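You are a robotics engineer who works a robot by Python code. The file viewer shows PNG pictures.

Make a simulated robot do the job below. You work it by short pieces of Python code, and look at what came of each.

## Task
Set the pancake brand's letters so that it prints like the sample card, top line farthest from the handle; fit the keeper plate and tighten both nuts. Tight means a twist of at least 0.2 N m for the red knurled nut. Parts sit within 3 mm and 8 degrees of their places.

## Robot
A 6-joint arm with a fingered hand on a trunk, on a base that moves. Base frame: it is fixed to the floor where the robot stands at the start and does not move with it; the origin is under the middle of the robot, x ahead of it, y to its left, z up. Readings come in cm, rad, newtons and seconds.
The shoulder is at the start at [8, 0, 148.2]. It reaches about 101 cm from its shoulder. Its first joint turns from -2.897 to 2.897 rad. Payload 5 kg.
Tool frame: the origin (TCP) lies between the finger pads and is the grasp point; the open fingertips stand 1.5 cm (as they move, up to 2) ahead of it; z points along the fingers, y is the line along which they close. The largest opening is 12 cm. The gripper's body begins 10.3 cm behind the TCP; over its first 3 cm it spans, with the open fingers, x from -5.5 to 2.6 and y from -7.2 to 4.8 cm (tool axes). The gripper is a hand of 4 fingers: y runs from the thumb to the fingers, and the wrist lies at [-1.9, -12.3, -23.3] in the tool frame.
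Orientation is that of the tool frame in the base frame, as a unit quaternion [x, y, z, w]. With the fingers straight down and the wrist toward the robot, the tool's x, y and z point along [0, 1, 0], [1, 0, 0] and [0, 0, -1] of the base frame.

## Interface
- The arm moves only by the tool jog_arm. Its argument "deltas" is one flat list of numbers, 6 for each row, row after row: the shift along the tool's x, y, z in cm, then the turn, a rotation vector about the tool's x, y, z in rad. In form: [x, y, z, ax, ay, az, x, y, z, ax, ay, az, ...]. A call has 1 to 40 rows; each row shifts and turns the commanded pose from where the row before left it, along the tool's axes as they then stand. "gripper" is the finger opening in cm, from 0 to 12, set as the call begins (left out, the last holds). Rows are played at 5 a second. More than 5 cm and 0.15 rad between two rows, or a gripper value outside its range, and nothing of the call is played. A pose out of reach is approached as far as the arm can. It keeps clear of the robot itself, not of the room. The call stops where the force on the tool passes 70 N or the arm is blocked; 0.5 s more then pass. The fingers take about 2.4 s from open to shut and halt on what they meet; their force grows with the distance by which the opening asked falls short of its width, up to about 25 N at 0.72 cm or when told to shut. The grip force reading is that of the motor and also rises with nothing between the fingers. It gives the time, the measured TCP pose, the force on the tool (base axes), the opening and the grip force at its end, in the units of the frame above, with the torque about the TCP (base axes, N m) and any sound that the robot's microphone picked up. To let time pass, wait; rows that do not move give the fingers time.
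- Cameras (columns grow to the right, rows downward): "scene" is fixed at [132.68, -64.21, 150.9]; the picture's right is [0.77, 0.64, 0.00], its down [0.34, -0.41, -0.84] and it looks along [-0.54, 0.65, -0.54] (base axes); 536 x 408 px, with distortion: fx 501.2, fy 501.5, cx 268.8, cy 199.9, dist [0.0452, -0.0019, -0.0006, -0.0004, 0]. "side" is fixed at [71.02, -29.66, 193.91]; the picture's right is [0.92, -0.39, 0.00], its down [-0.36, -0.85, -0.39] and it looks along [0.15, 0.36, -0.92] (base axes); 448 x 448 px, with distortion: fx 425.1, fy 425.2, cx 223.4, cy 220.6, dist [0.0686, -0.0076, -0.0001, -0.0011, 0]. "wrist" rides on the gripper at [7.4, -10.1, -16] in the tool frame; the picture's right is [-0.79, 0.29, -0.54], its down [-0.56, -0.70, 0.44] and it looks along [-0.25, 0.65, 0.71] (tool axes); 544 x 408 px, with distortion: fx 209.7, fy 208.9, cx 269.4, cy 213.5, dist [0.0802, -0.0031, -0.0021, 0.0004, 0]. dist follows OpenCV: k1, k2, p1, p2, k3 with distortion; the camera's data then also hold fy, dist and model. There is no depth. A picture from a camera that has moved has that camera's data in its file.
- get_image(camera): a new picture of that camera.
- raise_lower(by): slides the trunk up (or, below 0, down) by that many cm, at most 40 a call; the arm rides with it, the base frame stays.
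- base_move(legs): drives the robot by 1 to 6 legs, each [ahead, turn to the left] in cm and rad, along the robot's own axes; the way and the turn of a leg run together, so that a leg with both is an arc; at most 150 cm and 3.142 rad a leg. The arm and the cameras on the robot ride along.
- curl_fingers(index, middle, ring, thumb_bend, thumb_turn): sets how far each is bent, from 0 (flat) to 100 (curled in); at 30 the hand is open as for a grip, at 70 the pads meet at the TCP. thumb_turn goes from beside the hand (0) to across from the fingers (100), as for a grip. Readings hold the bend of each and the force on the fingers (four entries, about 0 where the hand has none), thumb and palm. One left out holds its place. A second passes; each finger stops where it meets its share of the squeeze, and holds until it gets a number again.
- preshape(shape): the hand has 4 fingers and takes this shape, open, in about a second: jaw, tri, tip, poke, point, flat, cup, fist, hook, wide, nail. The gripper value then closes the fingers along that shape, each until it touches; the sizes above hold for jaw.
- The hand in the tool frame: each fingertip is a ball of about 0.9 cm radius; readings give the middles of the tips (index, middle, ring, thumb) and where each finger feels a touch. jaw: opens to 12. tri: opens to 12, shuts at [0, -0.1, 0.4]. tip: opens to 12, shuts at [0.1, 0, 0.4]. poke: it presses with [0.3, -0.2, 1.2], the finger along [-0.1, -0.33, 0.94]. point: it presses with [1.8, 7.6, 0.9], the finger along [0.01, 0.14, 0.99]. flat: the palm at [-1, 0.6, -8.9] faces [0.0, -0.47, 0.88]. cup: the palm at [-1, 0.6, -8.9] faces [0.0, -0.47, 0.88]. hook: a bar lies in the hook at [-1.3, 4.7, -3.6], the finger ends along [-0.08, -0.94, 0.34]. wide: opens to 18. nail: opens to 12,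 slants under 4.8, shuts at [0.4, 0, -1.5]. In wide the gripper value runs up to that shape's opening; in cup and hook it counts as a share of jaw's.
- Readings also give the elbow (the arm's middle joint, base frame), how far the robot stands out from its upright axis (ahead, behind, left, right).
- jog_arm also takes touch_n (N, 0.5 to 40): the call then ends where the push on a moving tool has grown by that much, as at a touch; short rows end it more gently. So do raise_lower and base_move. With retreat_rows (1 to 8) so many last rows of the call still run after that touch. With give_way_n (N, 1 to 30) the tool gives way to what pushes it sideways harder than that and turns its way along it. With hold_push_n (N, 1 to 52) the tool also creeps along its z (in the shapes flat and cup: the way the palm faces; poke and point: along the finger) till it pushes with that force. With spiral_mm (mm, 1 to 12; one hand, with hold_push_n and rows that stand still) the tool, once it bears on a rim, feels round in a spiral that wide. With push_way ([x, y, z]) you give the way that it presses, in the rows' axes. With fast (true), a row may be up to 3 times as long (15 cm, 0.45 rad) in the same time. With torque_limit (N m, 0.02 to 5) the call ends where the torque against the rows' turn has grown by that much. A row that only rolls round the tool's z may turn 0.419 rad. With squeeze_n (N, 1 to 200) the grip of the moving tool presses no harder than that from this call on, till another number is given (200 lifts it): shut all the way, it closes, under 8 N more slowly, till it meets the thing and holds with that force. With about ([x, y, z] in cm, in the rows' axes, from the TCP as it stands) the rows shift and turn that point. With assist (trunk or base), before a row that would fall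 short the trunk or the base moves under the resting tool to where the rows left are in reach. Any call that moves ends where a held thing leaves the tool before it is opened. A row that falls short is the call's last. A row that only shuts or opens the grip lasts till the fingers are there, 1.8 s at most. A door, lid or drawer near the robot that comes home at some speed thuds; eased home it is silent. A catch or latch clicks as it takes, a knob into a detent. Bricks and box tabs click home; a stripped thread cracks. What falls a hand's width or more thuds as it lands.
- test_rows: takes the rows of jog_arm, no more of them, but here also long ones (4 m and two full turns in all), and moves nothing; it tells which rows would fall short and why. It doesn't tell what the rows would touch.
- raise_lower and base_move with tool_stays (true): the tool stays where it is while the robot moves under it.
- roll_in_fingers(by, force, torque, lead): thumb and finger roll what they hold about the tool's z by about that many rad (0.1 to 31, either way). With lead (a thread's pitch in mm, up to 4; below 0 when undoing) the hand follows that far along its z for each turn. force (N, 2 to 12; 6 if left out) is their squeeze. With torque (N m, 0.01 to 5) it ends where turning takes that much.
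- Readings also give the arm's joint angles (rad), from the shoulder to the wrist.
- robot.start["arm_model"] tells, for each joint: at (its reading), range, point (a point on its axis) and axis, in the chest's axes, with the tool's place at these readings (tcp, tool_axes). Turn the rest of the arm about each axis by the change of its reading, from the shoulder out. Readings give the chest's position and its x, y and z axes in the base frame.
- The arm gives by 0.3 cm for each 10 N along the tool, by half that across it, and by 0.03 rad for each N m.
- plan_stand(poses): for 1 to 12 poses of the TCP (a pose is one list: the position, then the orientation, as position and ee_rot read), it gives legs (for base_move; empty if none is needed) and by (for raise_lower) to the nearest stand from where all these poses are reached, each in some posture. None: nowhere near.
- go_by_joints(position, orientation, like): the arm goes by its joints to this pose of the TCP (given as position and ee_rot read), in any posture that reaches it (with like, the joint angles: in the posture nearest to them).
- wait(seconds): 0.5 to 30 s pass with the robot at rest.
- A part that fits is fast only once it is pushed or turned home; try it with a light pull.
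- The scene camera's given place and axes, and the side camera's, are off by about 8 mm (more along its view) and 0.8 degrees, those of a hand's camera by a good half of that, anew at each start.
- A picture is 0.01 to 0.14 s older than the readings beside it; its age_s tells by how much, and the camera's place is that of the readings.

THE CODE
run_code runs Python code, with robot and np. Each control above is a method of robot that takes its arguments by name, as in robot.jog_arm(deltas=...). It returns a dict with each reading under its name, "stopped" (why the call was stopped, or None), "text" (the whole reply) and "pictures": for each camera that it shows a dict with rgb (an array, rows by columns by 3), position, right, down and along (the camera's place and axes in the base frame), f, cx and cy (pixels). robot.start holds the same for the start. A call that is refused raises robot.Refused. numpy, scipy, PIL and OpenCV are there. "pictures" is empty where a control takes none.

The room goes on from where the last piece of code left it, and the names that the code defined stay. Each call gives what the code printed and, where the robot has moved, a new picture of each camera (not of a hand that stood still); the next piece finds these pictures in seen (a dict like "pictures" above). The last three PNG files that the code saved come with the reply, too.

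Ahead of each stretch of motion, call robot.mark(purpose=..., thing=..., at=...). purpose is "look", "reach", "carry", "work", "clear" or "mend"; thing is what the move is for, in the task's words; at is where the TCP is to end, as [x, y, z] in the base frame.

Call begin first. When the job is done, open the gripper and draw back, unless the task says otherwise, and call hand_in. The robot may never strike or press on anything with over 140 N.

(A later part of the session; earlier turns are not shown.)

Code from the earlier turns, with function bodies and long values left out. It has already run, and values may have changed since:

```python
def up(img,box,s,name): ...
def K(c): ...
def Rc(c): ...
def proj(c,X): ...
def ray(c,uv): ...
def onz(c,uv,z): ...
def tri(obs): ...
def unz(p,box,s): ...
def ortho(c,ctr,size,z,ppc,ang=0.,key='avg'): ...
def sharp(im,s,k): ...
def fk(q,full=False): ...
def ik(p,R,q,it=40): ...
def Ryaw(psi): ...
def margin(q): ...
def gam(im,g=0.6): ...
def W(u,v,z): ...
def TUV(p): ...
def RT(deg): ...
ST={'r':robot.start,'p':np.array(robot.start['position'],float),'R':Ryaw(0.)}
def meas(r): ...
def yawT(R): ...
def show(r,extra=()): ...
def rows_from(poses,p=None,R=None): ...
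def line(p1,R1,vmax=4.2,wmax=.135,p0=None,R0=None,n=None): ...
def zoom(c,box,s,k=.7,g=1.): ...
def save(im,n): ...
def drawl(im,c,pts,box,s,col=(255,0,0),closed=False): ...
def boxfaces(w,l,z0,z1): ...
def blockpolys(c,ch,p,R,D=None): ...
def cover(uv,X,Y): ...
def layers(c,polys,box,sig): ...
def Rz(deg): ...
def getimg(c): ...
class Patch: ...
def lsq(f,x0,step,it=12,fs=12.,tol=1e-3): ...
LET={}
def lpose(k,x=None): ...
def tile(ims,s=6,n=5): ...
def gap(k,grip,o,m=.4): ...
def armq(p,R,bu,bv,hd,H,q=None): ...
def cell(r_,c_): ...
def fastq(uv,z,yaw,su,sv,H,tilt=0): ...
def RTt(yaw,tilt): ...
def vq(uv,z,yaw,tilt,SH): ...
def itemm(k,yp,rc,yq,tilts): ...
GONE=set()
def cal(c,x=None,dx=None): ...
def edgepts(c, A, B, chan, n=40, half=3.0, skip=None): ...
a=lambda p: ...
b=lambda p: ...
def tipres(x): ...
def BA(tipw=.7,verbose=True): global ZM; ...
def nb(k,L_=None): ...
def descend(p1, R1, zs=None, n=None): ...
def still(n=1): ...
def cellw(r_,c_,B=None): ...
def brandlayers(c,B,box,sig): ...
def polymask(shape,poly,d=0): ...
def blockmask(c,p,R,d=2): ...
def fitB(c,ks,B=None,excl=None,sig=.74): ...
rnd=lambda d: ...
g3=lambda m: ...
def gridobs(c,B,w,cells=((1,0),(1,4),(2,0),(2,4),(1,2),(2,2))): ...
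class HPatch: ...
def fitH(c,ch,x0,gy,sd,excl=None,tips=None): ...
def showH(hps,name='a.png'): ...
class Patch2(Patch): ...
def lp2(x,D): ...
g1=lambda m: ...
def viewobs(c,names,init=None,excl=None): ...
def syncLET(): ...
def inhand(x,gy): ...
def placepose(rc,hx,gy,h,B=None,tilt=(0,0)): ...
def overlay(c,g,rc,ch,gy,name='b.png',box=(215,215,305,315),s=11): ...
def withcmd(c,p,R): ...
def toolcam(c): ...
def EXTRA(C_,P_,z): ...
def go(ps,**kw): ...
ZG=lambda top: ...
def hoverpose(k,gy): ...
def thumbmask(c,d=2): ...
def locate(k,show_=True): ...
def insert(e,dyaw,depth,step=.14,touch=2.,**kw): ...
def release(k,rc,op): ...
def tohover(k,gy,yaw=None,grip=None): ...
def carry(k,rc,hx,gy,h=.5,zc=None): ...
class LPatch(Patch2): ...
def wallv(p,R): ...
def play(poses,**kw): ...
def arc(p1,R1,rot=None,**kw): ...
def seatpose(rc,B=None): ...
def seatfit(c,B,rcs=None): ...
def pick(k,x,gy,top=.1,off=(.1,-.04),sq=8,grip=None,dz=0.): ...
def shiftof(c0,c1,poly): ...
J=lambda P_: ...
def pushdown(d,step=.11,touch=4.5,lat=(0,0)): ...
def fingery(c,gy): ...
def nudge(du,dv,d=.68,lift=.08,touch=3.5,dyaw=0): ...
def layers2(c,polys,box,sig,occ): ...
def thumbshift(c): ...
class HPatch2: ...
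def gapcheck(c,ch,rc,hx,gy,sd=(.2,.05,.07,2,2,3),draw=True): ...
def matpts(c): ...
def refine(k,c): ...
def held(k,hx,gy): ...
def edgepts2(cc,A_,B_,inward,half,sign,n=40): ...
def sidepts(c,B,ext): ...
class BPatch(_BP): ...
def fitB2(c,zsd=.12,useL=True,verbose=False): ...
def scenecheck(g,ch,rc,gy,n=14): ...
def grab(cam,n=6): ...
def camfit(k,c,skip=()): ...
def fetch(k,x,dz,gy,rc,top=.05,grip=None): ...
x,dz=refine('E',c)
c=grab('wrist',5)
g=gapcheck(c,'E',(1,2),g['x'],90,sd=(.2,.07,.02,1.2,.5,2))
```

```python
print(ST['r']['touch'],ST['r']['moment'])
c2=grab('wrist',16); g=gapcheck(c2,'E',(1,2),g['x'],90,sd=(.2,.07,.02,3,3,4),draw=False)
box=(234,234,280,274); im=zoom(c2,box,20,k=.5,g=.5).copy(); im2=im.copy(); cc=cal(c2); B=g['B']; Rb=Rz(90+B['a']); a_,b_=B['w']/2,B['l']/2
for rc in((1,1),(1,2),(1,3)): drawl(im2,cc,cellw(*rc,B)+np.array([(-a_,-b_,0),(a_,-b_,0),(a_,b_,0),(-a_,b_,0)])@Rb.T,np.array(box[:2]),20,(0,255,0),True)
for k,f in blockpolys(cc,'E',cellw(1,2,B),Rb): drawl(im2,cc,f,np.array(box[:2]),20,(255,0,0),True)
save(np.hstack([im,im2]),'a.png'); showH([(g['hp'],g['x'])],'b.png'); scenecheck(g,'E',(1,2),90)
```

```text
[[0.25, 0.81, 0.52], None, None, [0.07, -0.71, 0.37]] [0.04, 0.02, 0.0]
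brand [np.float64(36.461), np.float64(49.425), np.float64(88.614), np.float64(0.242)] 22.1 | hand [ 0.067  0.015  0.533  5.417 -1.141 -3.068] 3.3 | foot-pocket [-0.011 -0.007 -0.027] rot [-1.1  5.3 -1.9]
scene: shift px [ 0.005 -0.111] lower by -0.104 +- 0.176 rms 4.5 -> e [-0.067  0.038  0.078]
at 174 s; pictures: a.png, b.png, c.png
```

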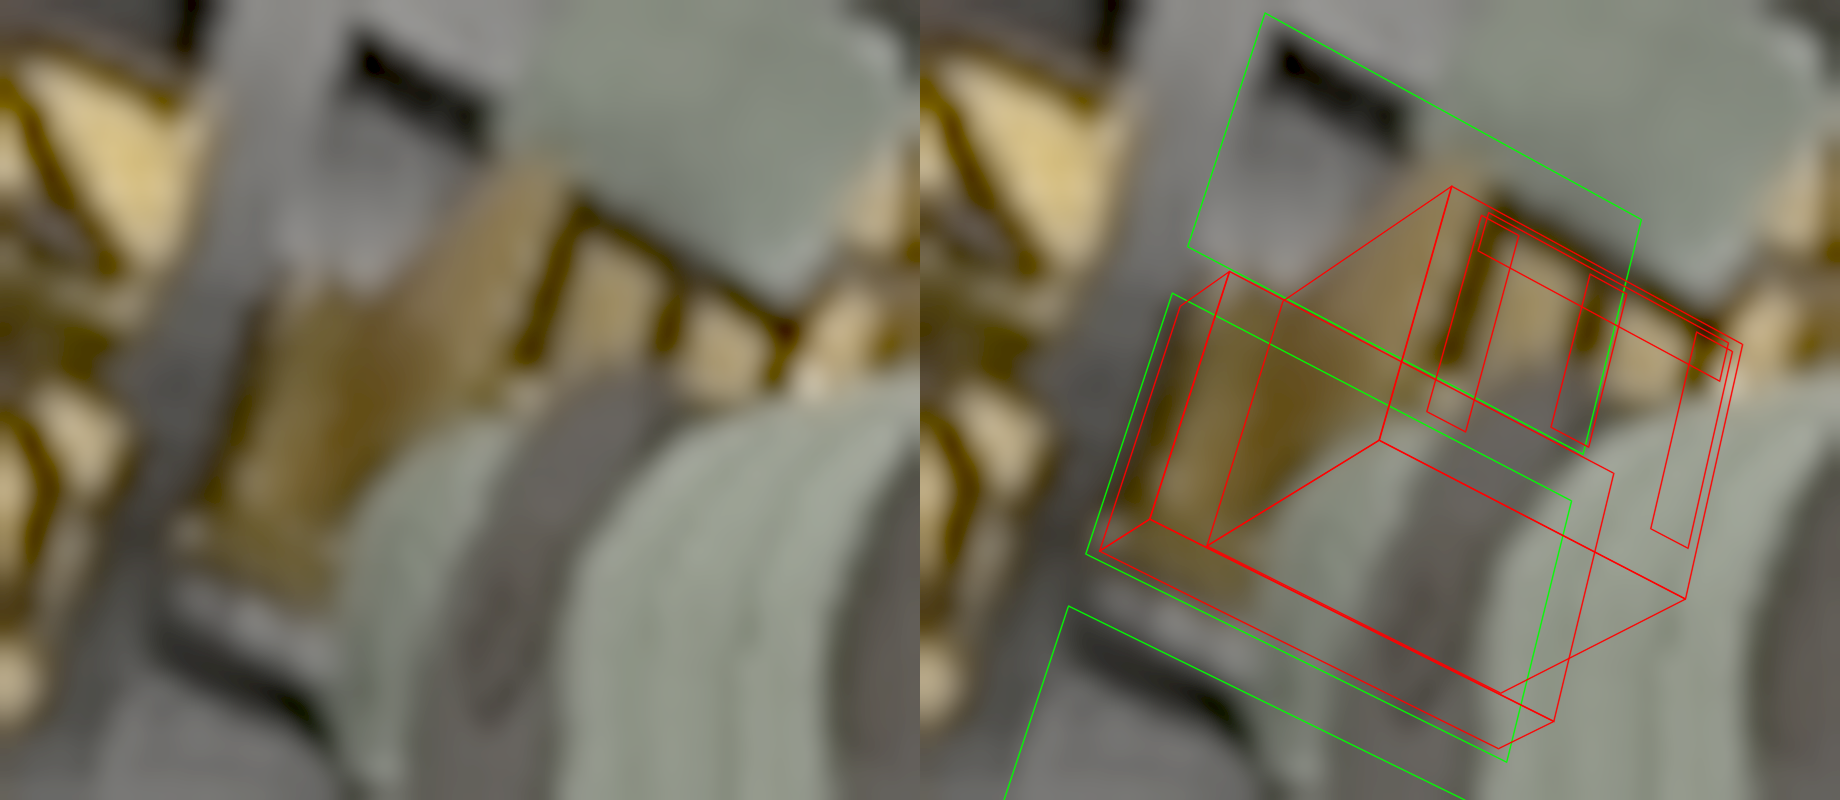

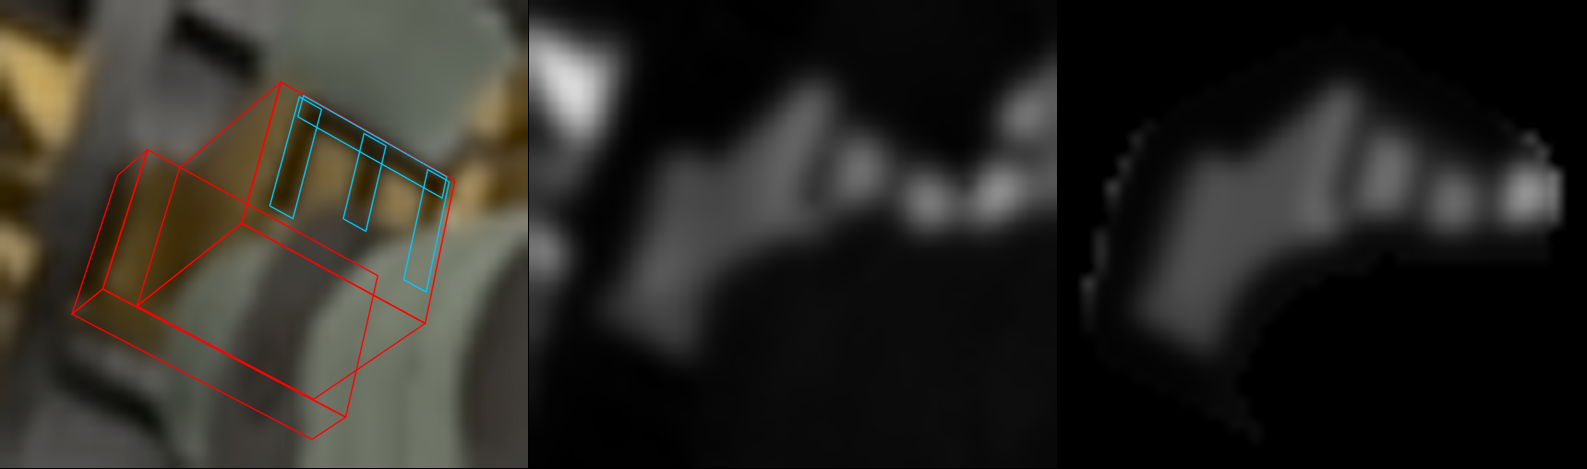

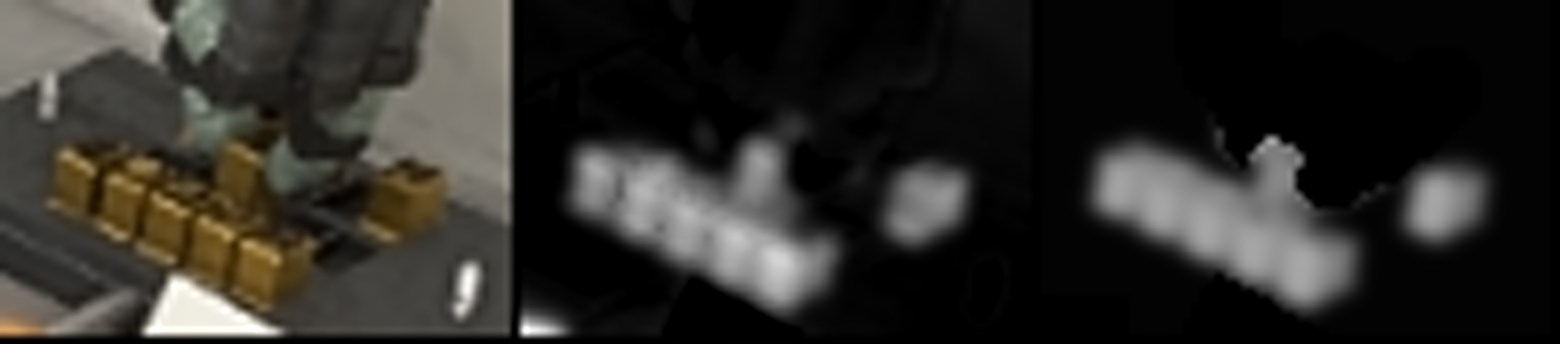

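```python
import inspect
names=[n for n,v in list(globals().items()) if callable(v) and getattr(v,'__module__',None) in ('__main__',None,'builtins') ]
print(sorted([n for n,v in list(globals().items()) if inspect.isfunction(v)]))
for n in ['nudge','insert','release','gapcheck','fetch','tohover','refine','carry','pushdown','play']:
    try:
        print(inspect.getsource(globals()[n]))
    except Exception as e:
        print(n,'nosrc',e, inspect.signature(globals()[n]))
print(ST['p'],TUV(ST['p']),yawT(ST['R']))
print(g)
```

```text
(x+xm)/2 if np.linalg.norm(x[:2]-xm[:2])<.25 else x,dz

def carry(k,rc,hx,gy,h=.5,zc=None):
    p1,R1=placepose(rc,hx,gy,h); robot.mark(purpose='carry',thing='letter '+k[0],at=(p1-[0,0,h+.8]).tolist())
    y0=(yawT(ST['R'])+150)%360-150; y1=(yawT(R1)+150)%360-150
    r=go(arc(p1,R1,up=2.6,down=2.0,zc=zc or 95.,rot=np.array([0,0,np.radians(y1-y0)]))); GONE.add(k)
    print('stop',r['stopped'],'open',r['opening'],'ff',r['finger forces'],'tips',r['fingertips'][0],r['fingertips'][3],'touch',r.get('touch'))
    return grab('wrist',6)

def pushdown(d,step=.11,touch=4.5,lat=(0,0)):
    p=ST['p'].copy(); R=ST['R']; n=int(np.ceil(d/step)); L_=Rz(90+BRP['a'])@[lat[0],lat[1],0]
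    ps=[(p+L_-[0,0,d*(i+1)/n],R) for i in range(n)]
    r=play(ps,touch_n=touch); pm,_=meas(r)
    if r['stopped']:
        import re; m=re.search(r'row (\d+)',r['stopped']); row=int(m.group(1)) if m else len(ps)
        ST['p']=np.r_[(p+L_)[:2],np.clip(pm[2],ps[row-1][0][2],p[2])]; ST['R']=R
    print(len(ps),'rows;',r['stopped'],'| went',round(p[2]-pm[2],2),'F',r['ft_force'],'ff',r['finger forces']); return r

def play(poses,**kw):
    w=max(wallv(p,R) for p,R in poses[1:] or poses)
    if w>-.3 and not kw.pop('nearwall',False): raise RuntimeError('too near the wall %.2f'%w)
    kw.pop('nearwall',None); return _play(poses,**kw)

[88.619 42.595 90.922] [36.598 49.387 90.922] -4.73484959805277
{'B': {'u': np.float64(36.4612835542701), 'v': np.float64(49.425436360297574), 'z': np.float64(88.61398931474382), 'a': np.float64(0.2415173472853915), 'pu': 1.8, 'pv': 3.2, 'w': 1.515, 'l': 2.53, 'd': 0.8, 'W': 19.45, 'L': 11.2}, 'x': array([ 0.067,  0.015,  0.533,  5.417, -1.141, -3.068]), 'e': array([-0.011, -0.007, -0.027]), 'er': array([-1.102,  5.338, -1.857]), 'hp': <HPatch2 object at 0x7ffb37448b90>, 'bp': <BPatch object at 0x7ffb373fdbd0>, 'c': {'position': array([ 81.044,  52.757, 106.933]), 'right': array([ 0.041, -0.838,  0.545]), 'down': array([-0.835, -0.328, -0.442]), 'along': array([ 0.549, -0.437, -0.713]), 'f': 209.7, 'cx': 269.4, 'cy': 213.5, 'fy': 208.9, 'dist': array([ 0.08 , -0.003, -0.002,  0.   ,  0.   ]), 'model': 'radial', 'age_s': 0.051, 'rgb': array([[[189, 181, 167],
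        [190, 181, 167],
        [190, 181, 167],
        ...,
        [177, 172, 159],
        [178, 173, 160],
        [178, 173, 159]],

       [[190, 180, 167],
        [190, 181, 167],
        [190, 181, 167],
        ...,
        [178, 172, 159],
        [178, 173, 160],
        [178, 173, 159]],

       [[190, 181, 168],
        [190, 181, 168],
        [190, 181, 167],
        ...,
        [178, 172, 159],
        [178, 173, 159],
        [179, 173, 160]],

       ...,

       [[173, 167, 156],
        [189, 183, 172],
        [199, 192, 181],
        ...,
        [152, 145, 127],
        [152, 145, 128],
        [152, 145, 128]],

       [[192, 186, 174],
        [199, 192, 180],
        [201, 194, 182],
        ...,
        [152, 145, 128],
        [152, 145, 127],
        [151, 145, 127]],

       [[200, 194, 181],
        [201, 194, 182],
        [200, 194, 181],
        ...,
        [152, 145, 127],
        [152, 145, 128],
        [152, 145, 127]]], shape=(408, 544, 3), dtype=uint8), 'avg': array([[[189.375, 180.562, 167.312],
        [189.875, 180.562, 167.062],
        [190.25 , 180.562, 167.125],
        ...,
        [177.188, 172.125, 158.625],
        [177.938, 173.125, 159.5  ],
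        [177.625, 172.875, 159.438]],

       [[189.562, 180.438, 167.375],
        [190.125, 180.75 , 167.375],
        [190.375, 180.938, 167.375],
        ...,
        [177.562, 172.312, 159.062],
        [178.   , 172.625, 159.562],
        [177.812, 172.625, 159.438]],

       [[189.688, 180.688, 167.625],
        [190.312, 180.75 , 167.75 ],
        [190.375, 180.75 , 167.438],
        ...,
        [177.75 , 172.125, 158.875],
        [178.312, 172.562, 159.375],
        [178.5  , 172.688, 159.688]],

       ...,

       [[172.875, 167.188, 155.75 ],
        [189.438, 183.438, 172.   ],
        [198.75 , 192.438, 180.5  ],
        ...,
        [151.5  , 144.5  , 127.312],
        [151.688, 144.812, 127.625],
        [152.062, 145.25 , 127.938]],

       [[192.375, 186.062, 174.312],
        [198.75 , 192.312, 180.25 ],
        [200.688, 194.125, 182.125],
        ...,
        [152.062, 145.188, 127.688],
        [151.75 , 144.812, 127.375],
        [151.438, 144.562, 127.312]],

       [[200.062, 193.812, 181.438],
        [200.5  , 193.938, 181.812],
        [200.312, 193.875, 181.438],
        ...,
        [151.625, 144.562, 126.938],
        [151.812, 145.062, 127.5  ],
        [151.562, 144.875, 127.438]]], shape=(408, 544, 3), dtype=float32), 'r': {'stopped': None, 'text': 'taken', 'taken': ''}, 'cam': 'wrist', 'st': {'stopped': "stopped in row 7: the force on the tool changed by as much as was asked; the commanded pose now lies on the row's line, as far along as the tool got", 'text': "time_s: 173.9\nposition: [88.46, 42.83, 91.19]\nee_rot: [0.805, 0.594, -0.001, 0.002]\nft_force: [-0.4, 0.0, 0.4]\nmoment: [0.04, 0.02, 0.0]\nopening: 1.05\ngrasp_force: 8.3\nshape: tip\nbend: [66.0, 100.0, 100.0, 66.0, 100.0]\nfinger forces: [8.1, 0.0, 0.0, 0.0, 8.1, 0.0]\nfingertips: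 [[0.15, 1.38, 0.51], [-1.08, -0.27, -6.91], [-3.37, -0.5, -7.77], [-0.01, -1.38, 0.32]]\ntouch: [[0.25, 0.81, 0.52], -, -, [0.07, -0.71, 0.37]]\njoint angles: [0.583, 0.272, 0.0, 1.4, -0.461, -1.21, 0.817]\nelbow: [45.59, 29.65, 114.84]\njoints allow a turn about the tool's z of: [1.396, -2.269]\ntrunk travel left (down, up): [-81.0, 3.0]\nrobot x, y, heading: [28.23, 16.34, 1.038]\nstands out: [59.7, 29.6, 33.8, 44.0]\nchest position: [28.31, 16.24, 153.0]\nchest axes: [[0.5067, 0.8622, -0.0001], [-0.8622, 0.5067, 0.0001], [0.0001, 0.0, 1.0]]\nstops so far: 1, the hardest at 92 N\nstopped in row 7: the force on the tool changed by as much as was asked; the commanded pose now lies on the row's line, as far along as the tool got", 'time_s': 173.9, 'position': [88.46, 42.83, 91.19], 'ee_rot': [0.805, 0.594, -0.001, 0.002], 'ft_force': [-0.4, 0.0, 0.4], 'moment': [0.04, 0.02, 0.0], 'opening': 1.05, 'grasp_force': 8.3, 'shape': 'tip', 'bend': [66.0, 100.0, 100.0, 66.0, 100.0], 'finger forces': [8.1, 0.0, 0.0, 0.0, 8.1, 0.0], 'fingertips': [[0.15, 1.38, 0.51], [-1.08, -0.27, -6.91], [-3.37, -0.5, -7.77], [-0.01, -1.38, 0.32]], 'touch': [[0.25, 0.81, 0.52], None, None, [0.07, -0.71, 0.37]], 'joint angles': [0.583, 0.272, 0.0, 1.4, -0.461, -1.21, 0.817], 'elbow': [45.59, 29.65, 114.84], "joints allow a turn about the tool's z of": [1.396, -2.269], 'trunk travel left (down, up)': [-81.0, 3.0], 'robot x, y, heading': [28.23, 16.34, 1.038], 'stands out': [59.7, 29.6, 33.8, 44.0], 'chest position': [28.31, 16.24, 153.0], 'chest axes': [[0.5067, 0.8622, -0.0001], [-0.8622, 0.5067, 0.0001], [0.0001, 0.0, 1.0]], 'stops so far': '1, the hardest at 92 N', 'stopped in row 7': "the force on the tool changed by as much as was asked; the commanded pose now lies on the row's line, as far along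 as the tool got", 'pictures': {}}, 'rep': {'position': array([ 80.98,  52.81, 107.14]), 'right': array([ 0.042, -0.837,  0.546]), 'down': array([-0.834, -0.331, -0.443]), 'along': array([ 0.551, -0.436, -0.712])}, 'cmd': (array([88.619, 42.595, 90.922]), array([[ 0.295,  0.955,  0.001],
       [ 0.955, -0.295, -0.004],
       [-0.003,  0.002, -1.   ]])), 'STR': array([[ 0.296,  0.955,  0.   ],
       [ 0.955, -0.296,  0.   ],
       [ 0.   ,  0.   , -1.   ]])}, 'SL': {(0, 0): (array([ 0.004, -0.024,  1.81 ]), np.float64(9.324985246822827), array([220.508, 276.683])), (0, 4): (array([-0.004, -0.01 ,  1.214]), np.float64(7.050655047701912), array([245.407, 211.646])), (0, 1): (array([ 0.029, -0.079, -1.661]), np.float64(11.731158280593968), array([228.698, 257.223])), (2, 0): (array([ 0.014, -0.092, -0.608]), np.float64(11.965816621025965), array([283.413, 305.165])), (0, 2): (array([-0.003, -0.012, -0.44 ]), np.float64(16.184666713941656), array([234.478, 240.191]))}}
at 174 s; pictures: none, as the robot has not moved
```

```python
robot.mark(purpose='work',thing='letter E',at=(ST['p']-[0,0,.6]).tolist())
r=nudge(.08,0,d=.68,dyaw=1.0)
c=grab('wrist',6)
g2=gapcheck(c,'E',(1,2),g['x'],90,sd=(.2,.08,.1,4,2,3))
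print(g2['x'],g2['e'],g2['er'])
```

```text
8 rows; stopped in row 5: the force on the tool changed by as much as was asked; the commanded pose now lies on the row's line, as far along as the tool got | went -0.26 F [0.2, -0.2, 0.5] ff [8.2, 0.0, 0.0, 0.1, 8.3, 0.0]
brand [np.float64(36.534), np.float64(49.419), np.float64(88.503), np.float64(0.28)] 22.0 | hand [ 0.081 -0.014  0.493  6.259 -1.401 -2.504] 3.4 | foot-pocket [-0.06   0.006  0.014] rot [-1.4  6.2 -1.4]
[ 0.081 -0.014  0.493  6.259 -1.401 -2.504] [-0.06   0.006  0.014] [-1.381  6.219 -1.441]
at 175 s; pictures: scene, wrist, side, b.png
```

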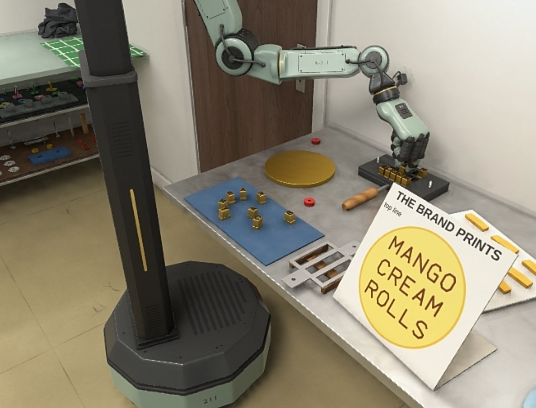

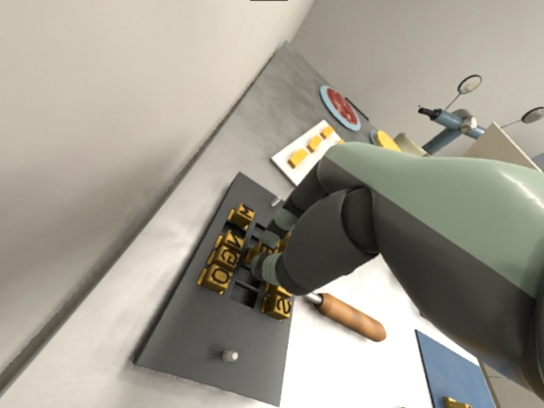

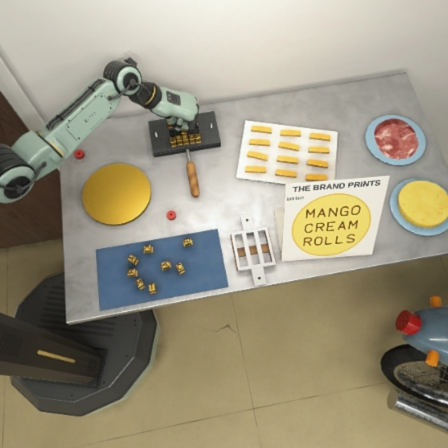

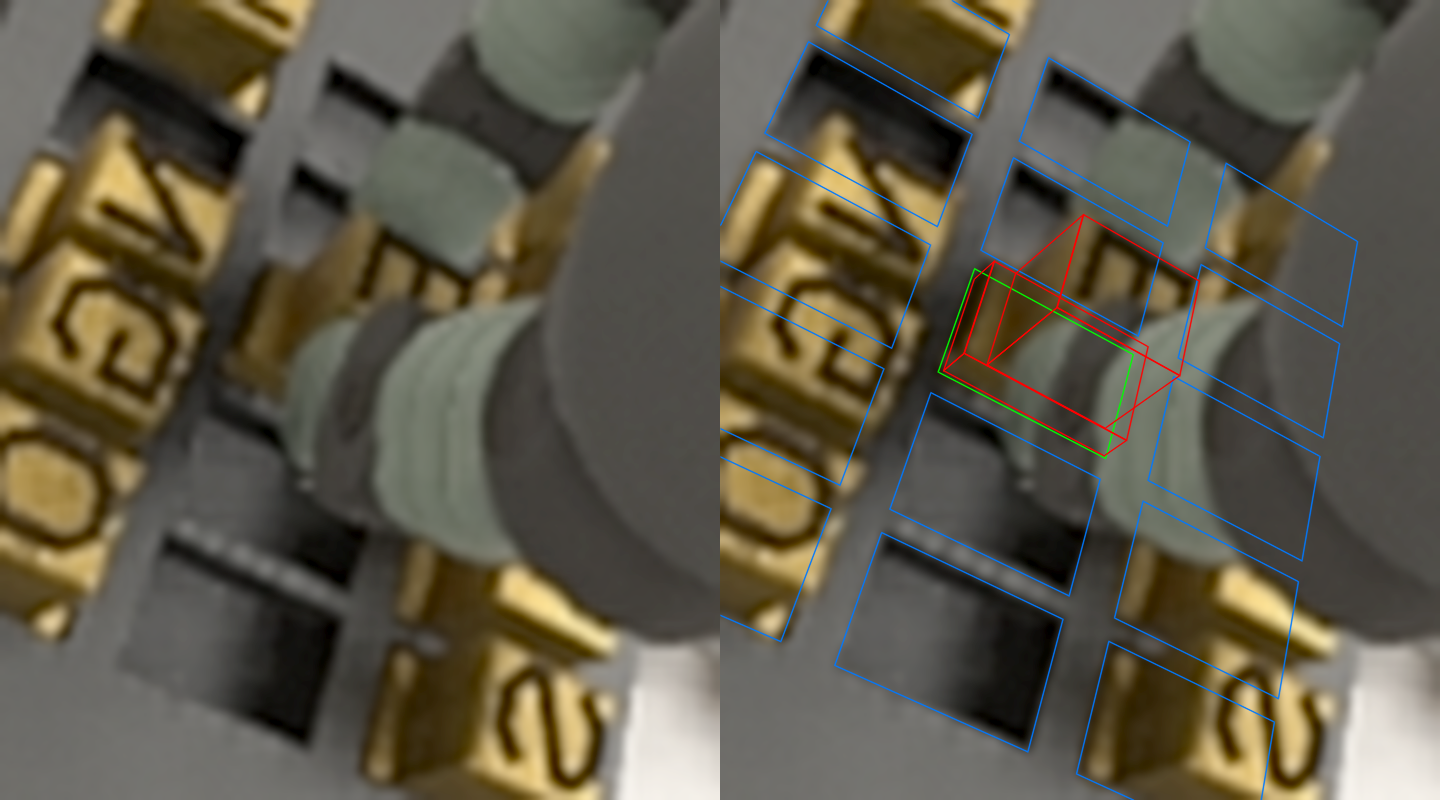

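```python
robot.mark(purpose='work',thing='letter E',at=(ST['p']-[0,0,.6]).tolist())
print(TUV(ST['p']),TUV(np.array(ST['r']['position'])))
r=nudge(.14,0,d=.62,lift=.16,dyaw=1.0)
print(TUV(ST['p']),TUV(np.array(ST['r']['position'])),r['touch'],r['opening'])
c=grab('wrist',6)
g3=gapcheck(c,'E',(1,2),g2['x'],90,sd=(.2,.08,.1,4,2,3))
```

```text
[36.678 49.387 90.808] [36.401 49.584 91.18 ]
7 rows; None | went 0.34 F [-0.9, -0.2, -0.6] ff [7.4, 0.0, 0.0, 0.1, 8.2, 0.0]
[36.818 49.389 90.188] [36.466 49.383 90.47 ] [[0.25, 0.67, 0.51], None, None, [0.11, -0.71, 0.43]] 1.05
brand [np.float64(36.553), np.float64(49.482), np.float64(88.477), np.float64(0.283)] 22.5 | hand [ 0.077 -0.026  0.483  3.199 -0.087 -4.305] 3.0 | foot-pocket [ 0.139 -0.029 -0.579] rot [-0.3  3.2  1.3]
at 177 s; pictures: scene, wrist, side, b.png
```

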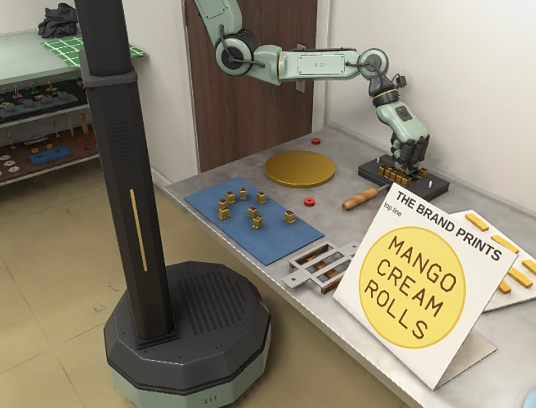

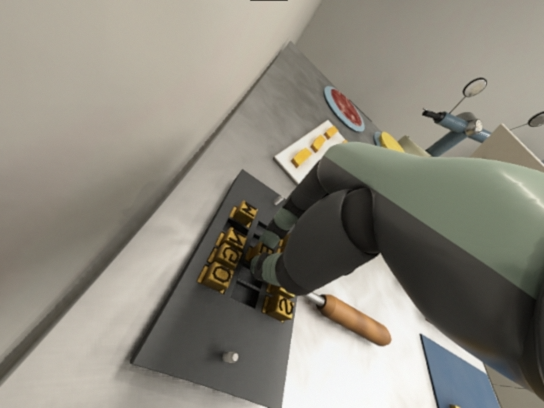

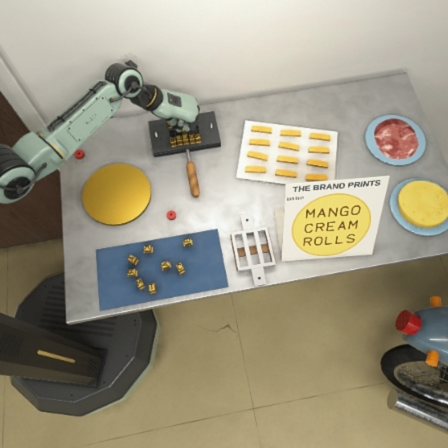

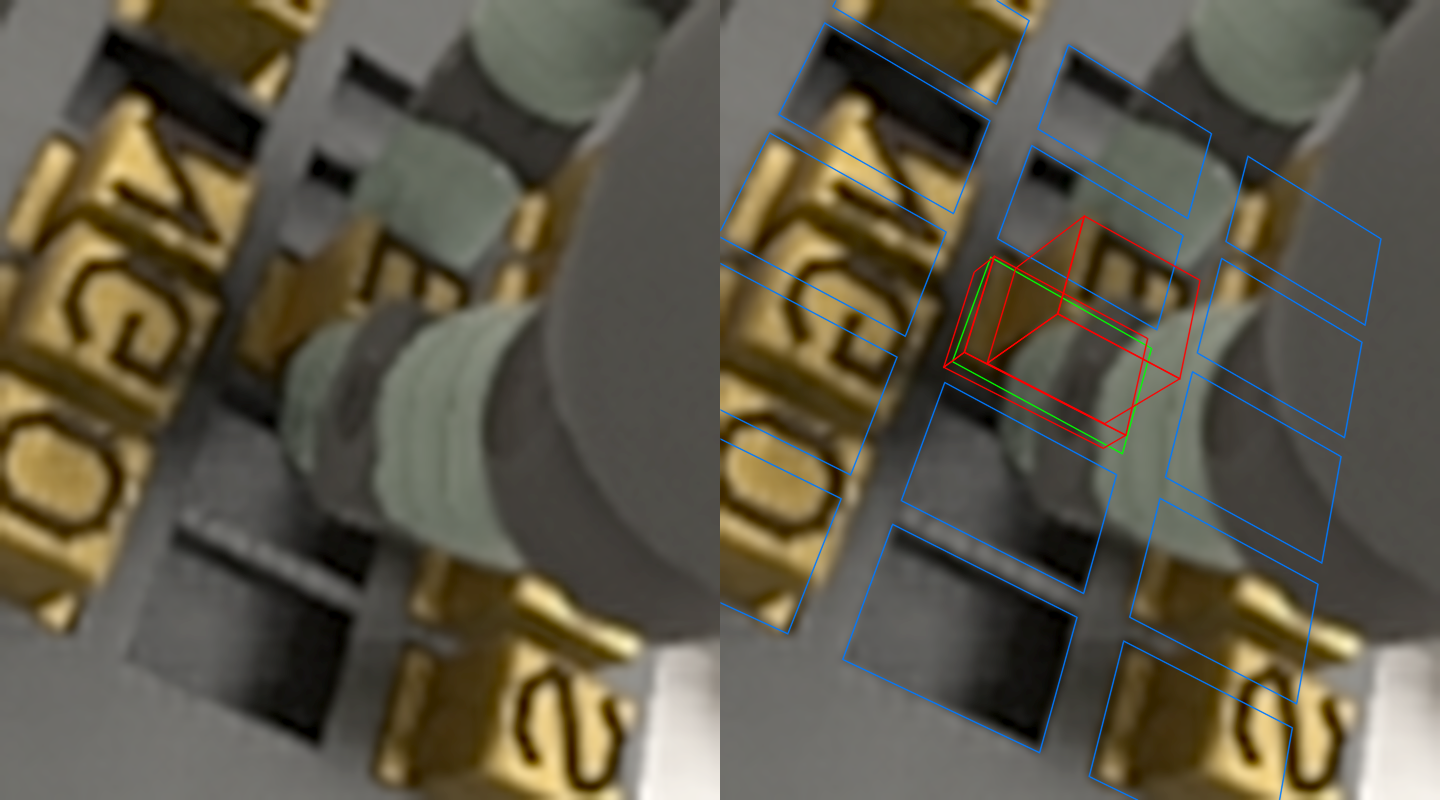

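```python
r=release('E',(1,2),1.85)
x,rms,c=tohover('M7',90); x,dz=refine('M7',c); print(x,dz,LET['M7'])
```

```text
None 1.89 [1.946, -0.237, 0.0, 2.012, 0.559, -1.44, -1.038]
M7 [ 18.689   6.29  111.635] shift [-0.1  -0.    0.34] rms 4.6
['R4', 'A5', 'K', 'B'] [] dz -0.436 res 0.01 direct [ 18.966   6.229 111.635] 5 from map [ 18.923   6.244 111.233]
[ 18.945   6.237 111.434] -0.43611681320020146 [ 18.785   6.293 111.3  ]
at 182 s; pictures: scene, wrist, side, a.png
```

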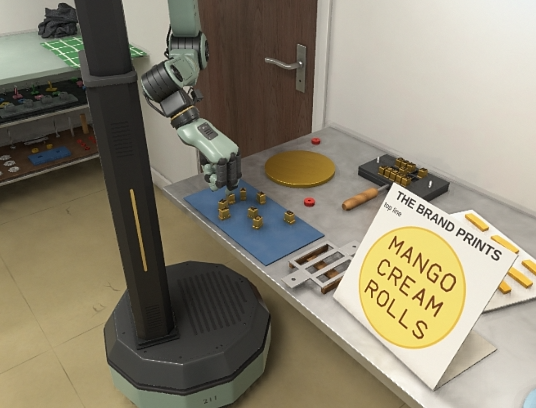

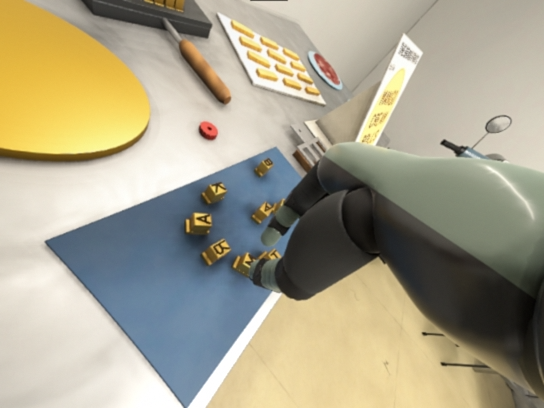

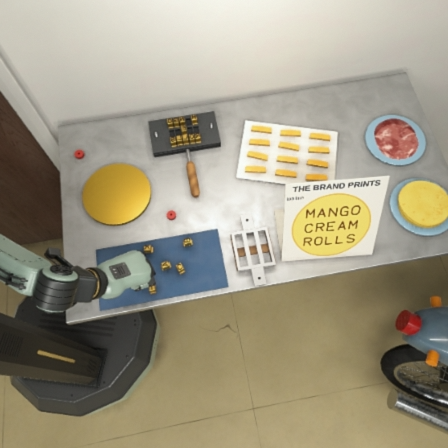

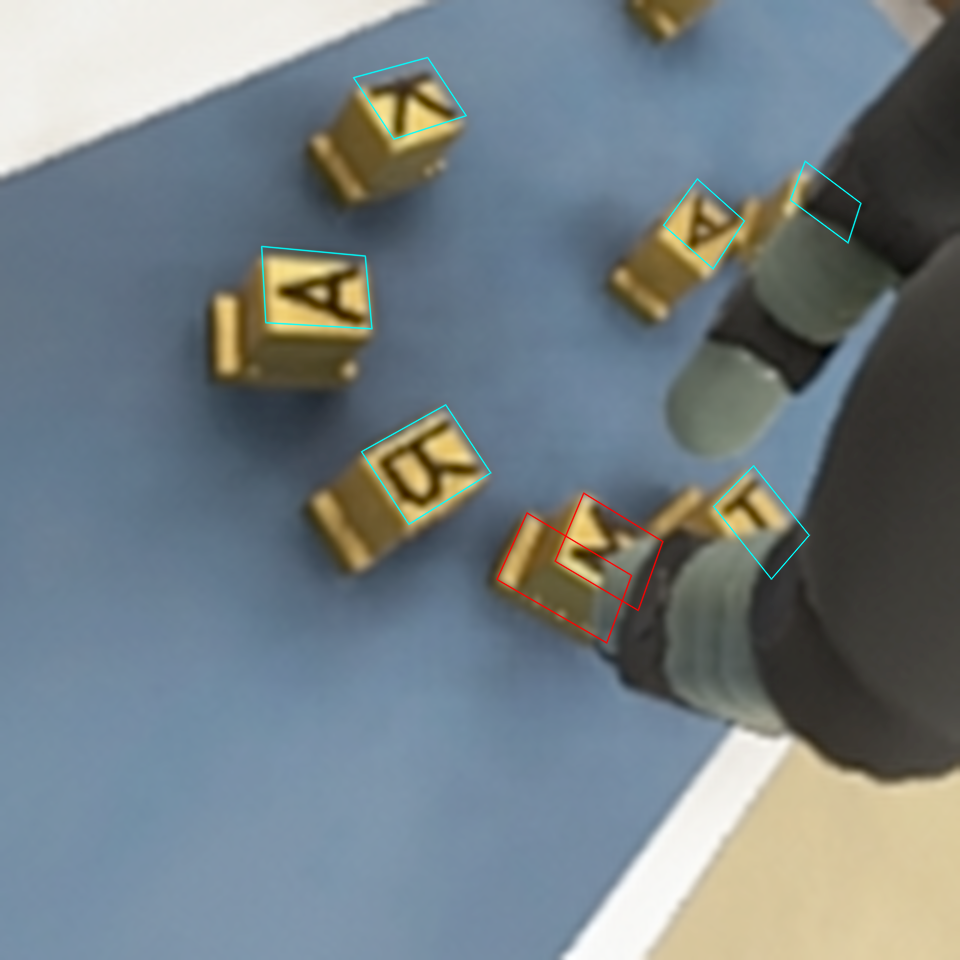

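```python
g=fetch('M7',x,dz,90,(1,0),top=.15)
```

```text
z read-cmd 0.34 open 1.14 ff [6.3, 0.0, 0.1, 0.0, 6.4, 0.0] tips [0.3, 1.24, 0.46] [-0.03, -1.53, 0.25] touch [[0.19, 0.6, 0.47], None, None, [-0.07, -0.9, 0.34]] None
planned z 0.55 seen z 0.5 map shift [ 0.101 -0.029]
held [ 0.174 -0.153  0.534 -0.078  0.382 -3.622] 8.7
stop None open 1.05 ff [6.8, 0.0, 0.0, 0.1, 6.9, 0.0] tips [0.26, 1.3, 0.55] [0.15, -1.64, 0.29] touch [[0.14, 0.61, 0.5], None, None, [0.08, -0.81, 0.34]]
touch mid y -0.125
brand [np.float64(36.561), np.float64(49.412), np.float64(88.49), np.float64(0.296)] 13.3 | hand [ 0.24  -0.159  0.511  0.452  0.523 -0.985] 4.1 | foot-pocket [-0.083 -0.058  0.807] rot [ 0.5  0.4 -1.7]
   edges {'L': (40, 0.006), 'R': (18, -0.01), 'N': (8, -0.011), 'F': (38, 0.019)} letters {(0, 0): [-0.0, -0.02], (0, 4): [0.0, 0.0], (0, 1): [0.05, -0.07], (0, 2): [0.0, -0.01]}
scene: shift px [-0.046 -0.224] lower by 0.009 +- 0.101 rms 5.0 -> e [-0.079 -0.062  0.798]
at 189 s; pictures: scene, wrist, side, b.png, a.png, c.png
```

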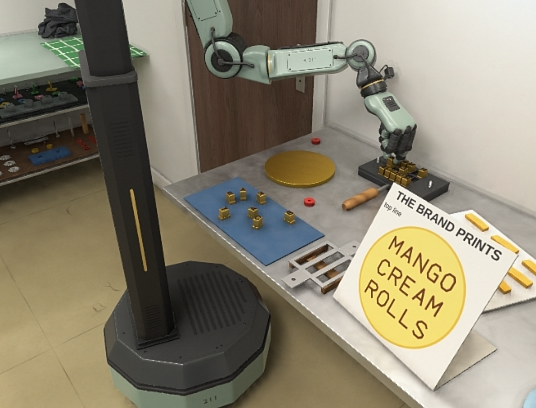

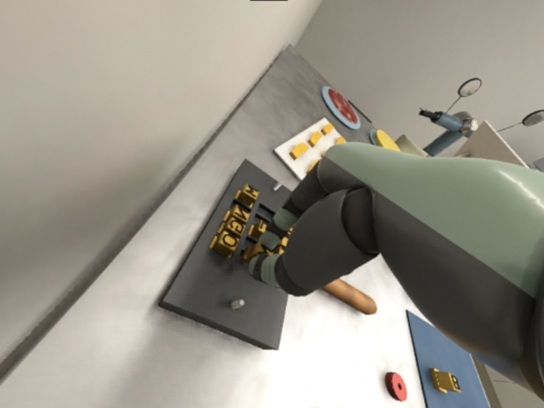

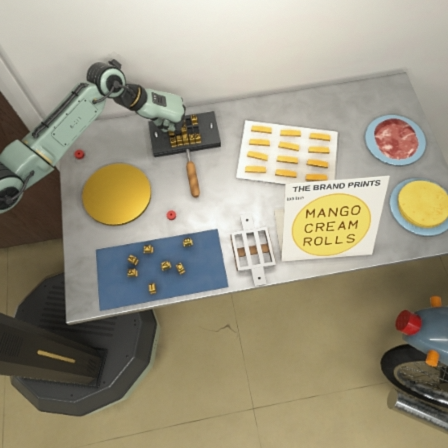

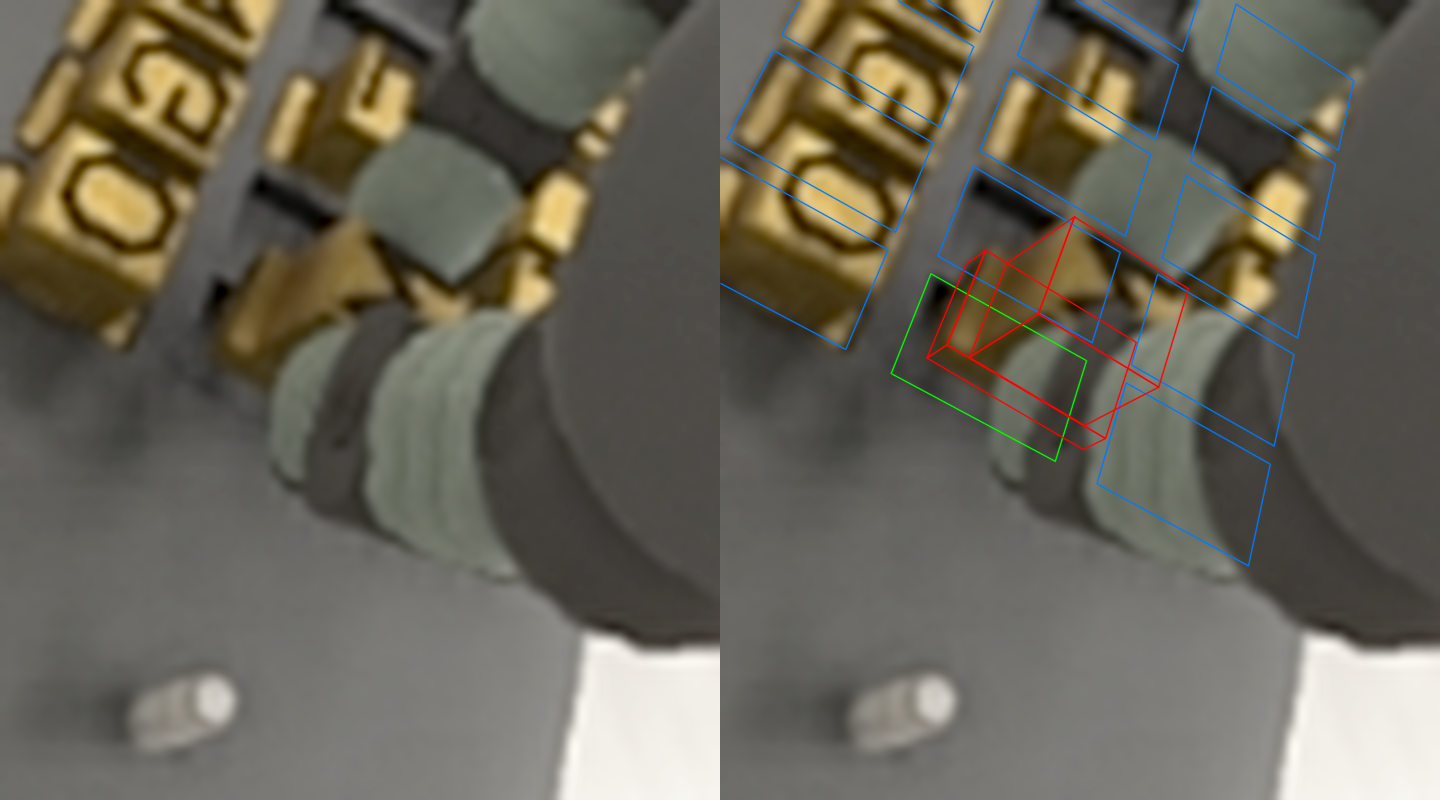

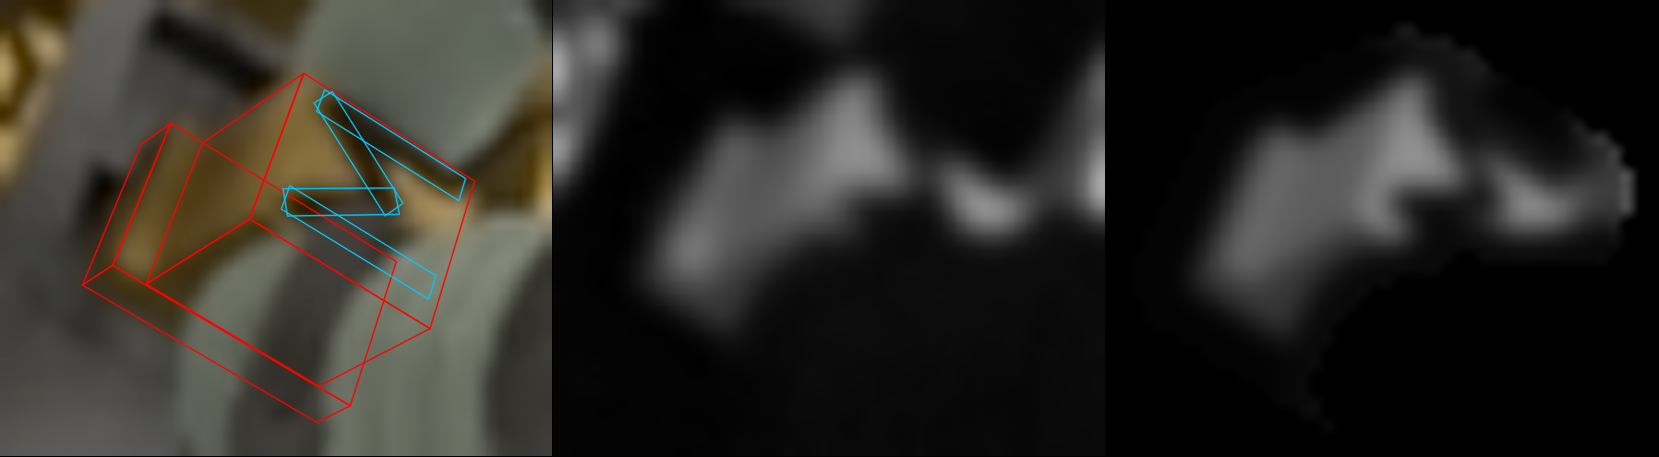

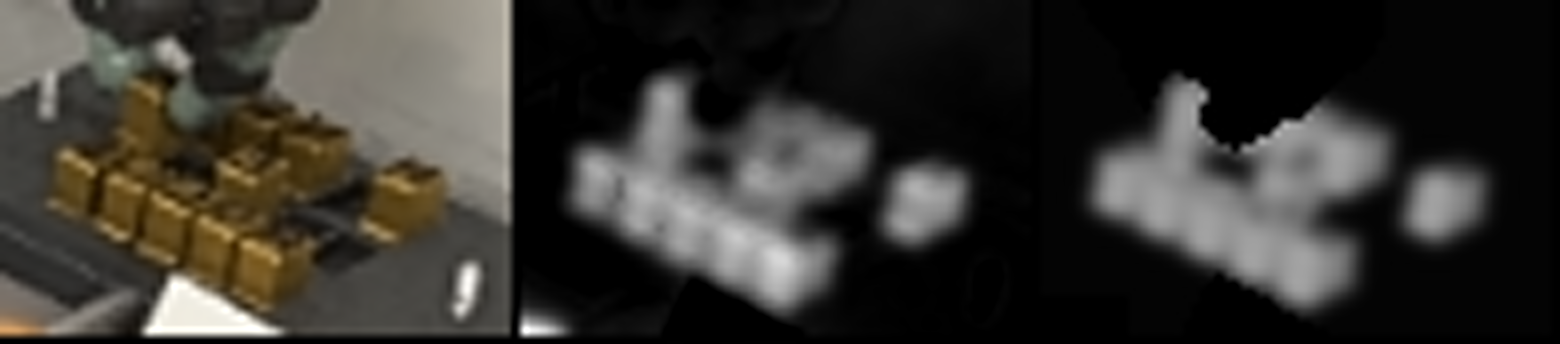

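```python
robot.mark(purpose='carry',thing='letter M',at=(ST['p']-[0,0,1.45]).tolist())
r=insert([-.135,-.058,.80],-1.7,.64,touch=3.5)
c=grab('wrist',6)
g2=gapcheck(c,'M',(1,0),g['x'],90,sd=(.2,.08,.1,4,2,3))
```

```text
9 rows; None | below rim ~ read 0.34 cmd 0.64 F [-0.3, 0.7, 0.4] ff [7.3, 0.0, 0.0, 0.1, 7.0, 0.1]
brand [np.float64(36.628), np.float64(49.394), np.float64(88.475), np.float64(0.341)] 9.9 | hand [ 0.154 -0.124  0.466 -2.766 -1.48  -3.019] 4.6 | foot-pocket [ 0.113 -0.134 -0.571] rot [-1.6 -2.8  2. ]
at 191 s; pictures: scene, wrist, side, b.png
```

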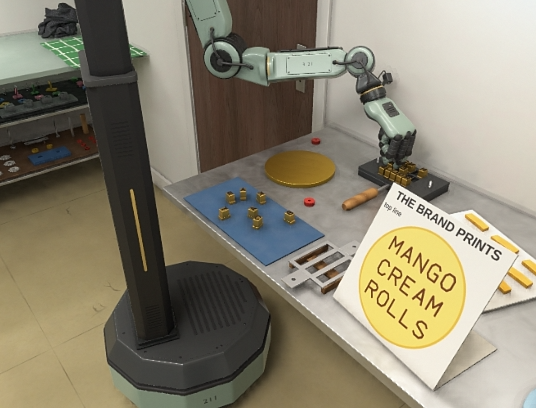

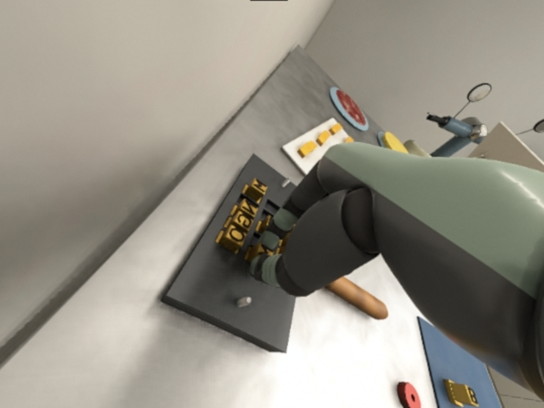

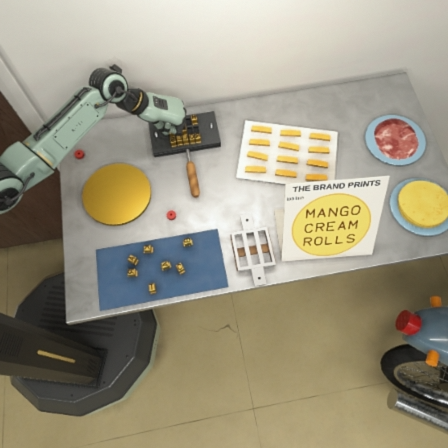

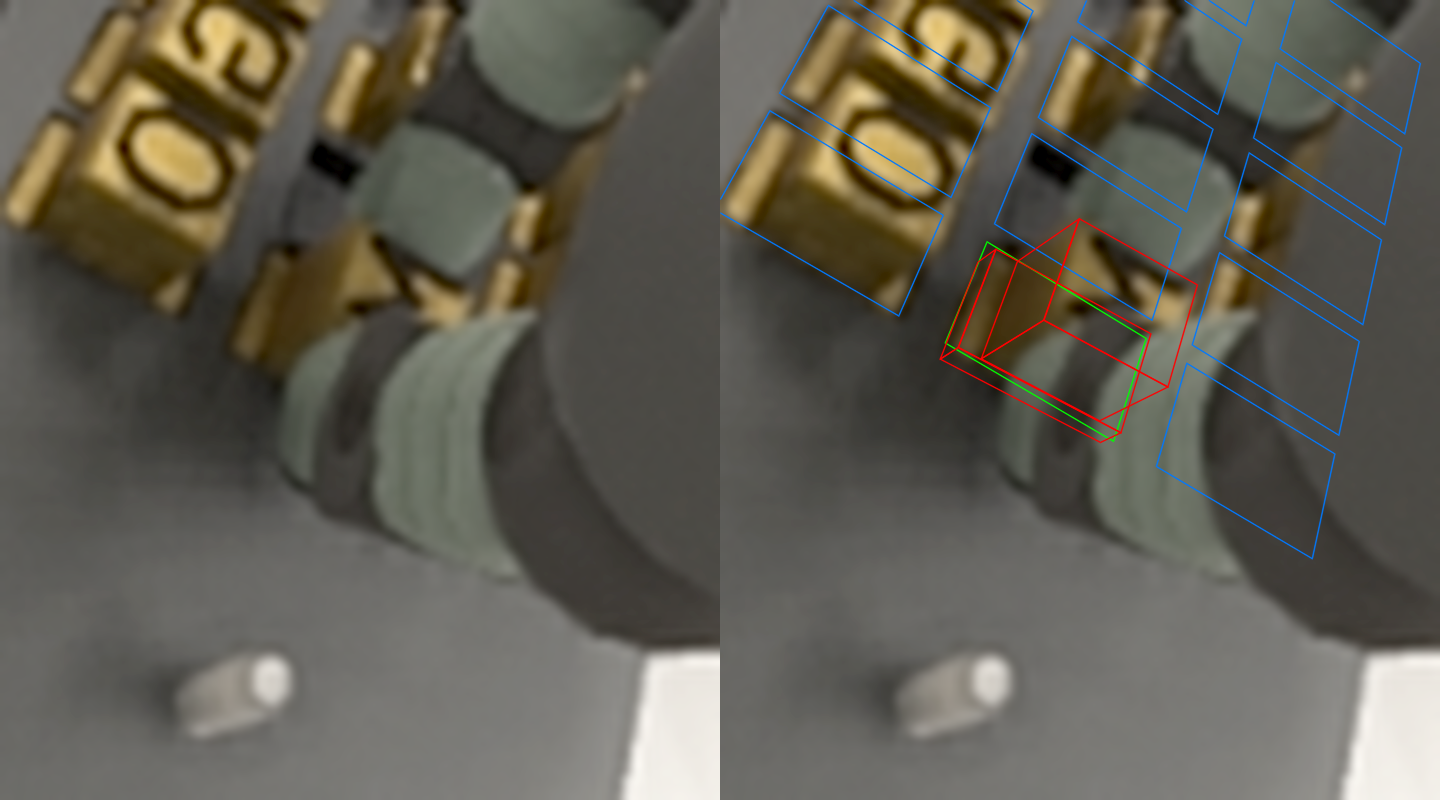

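```python
print([k for k in LET if k not in GONE])
kC=[k for k in LET if k[0]=='C' and k not in GONE][0]
r=release('M7',(1,0),1.85)
x,rms,c=tohover(kC,90); x,dz=refine(kC,c); print(x,dz,LET[kC])
```

```text
['R4', 'A5', 'T', 'K', 'A11', 'C', 'B']
None 2.01 [1.707, -0.045, 0.0, 1.831, 0.461, -1.33, -0.812]
C [ 29.303   8.567 111.662] shift [-0.12  0.06  1.06] rms 7.5
['A11', 'B', 'T', 'K', 'R4', 'A5'] [] dz -0.343 res 0.01 direct [ 29.519   8.518 111.662] 8 from map [ 29.54    8.537 110.617]
[ 29.529   8.527 111.139] -0.34337709960176244 [ 29.421   8.511 110.6  ]
at 196 s; pictures: scene, wrist, side, a.png
```

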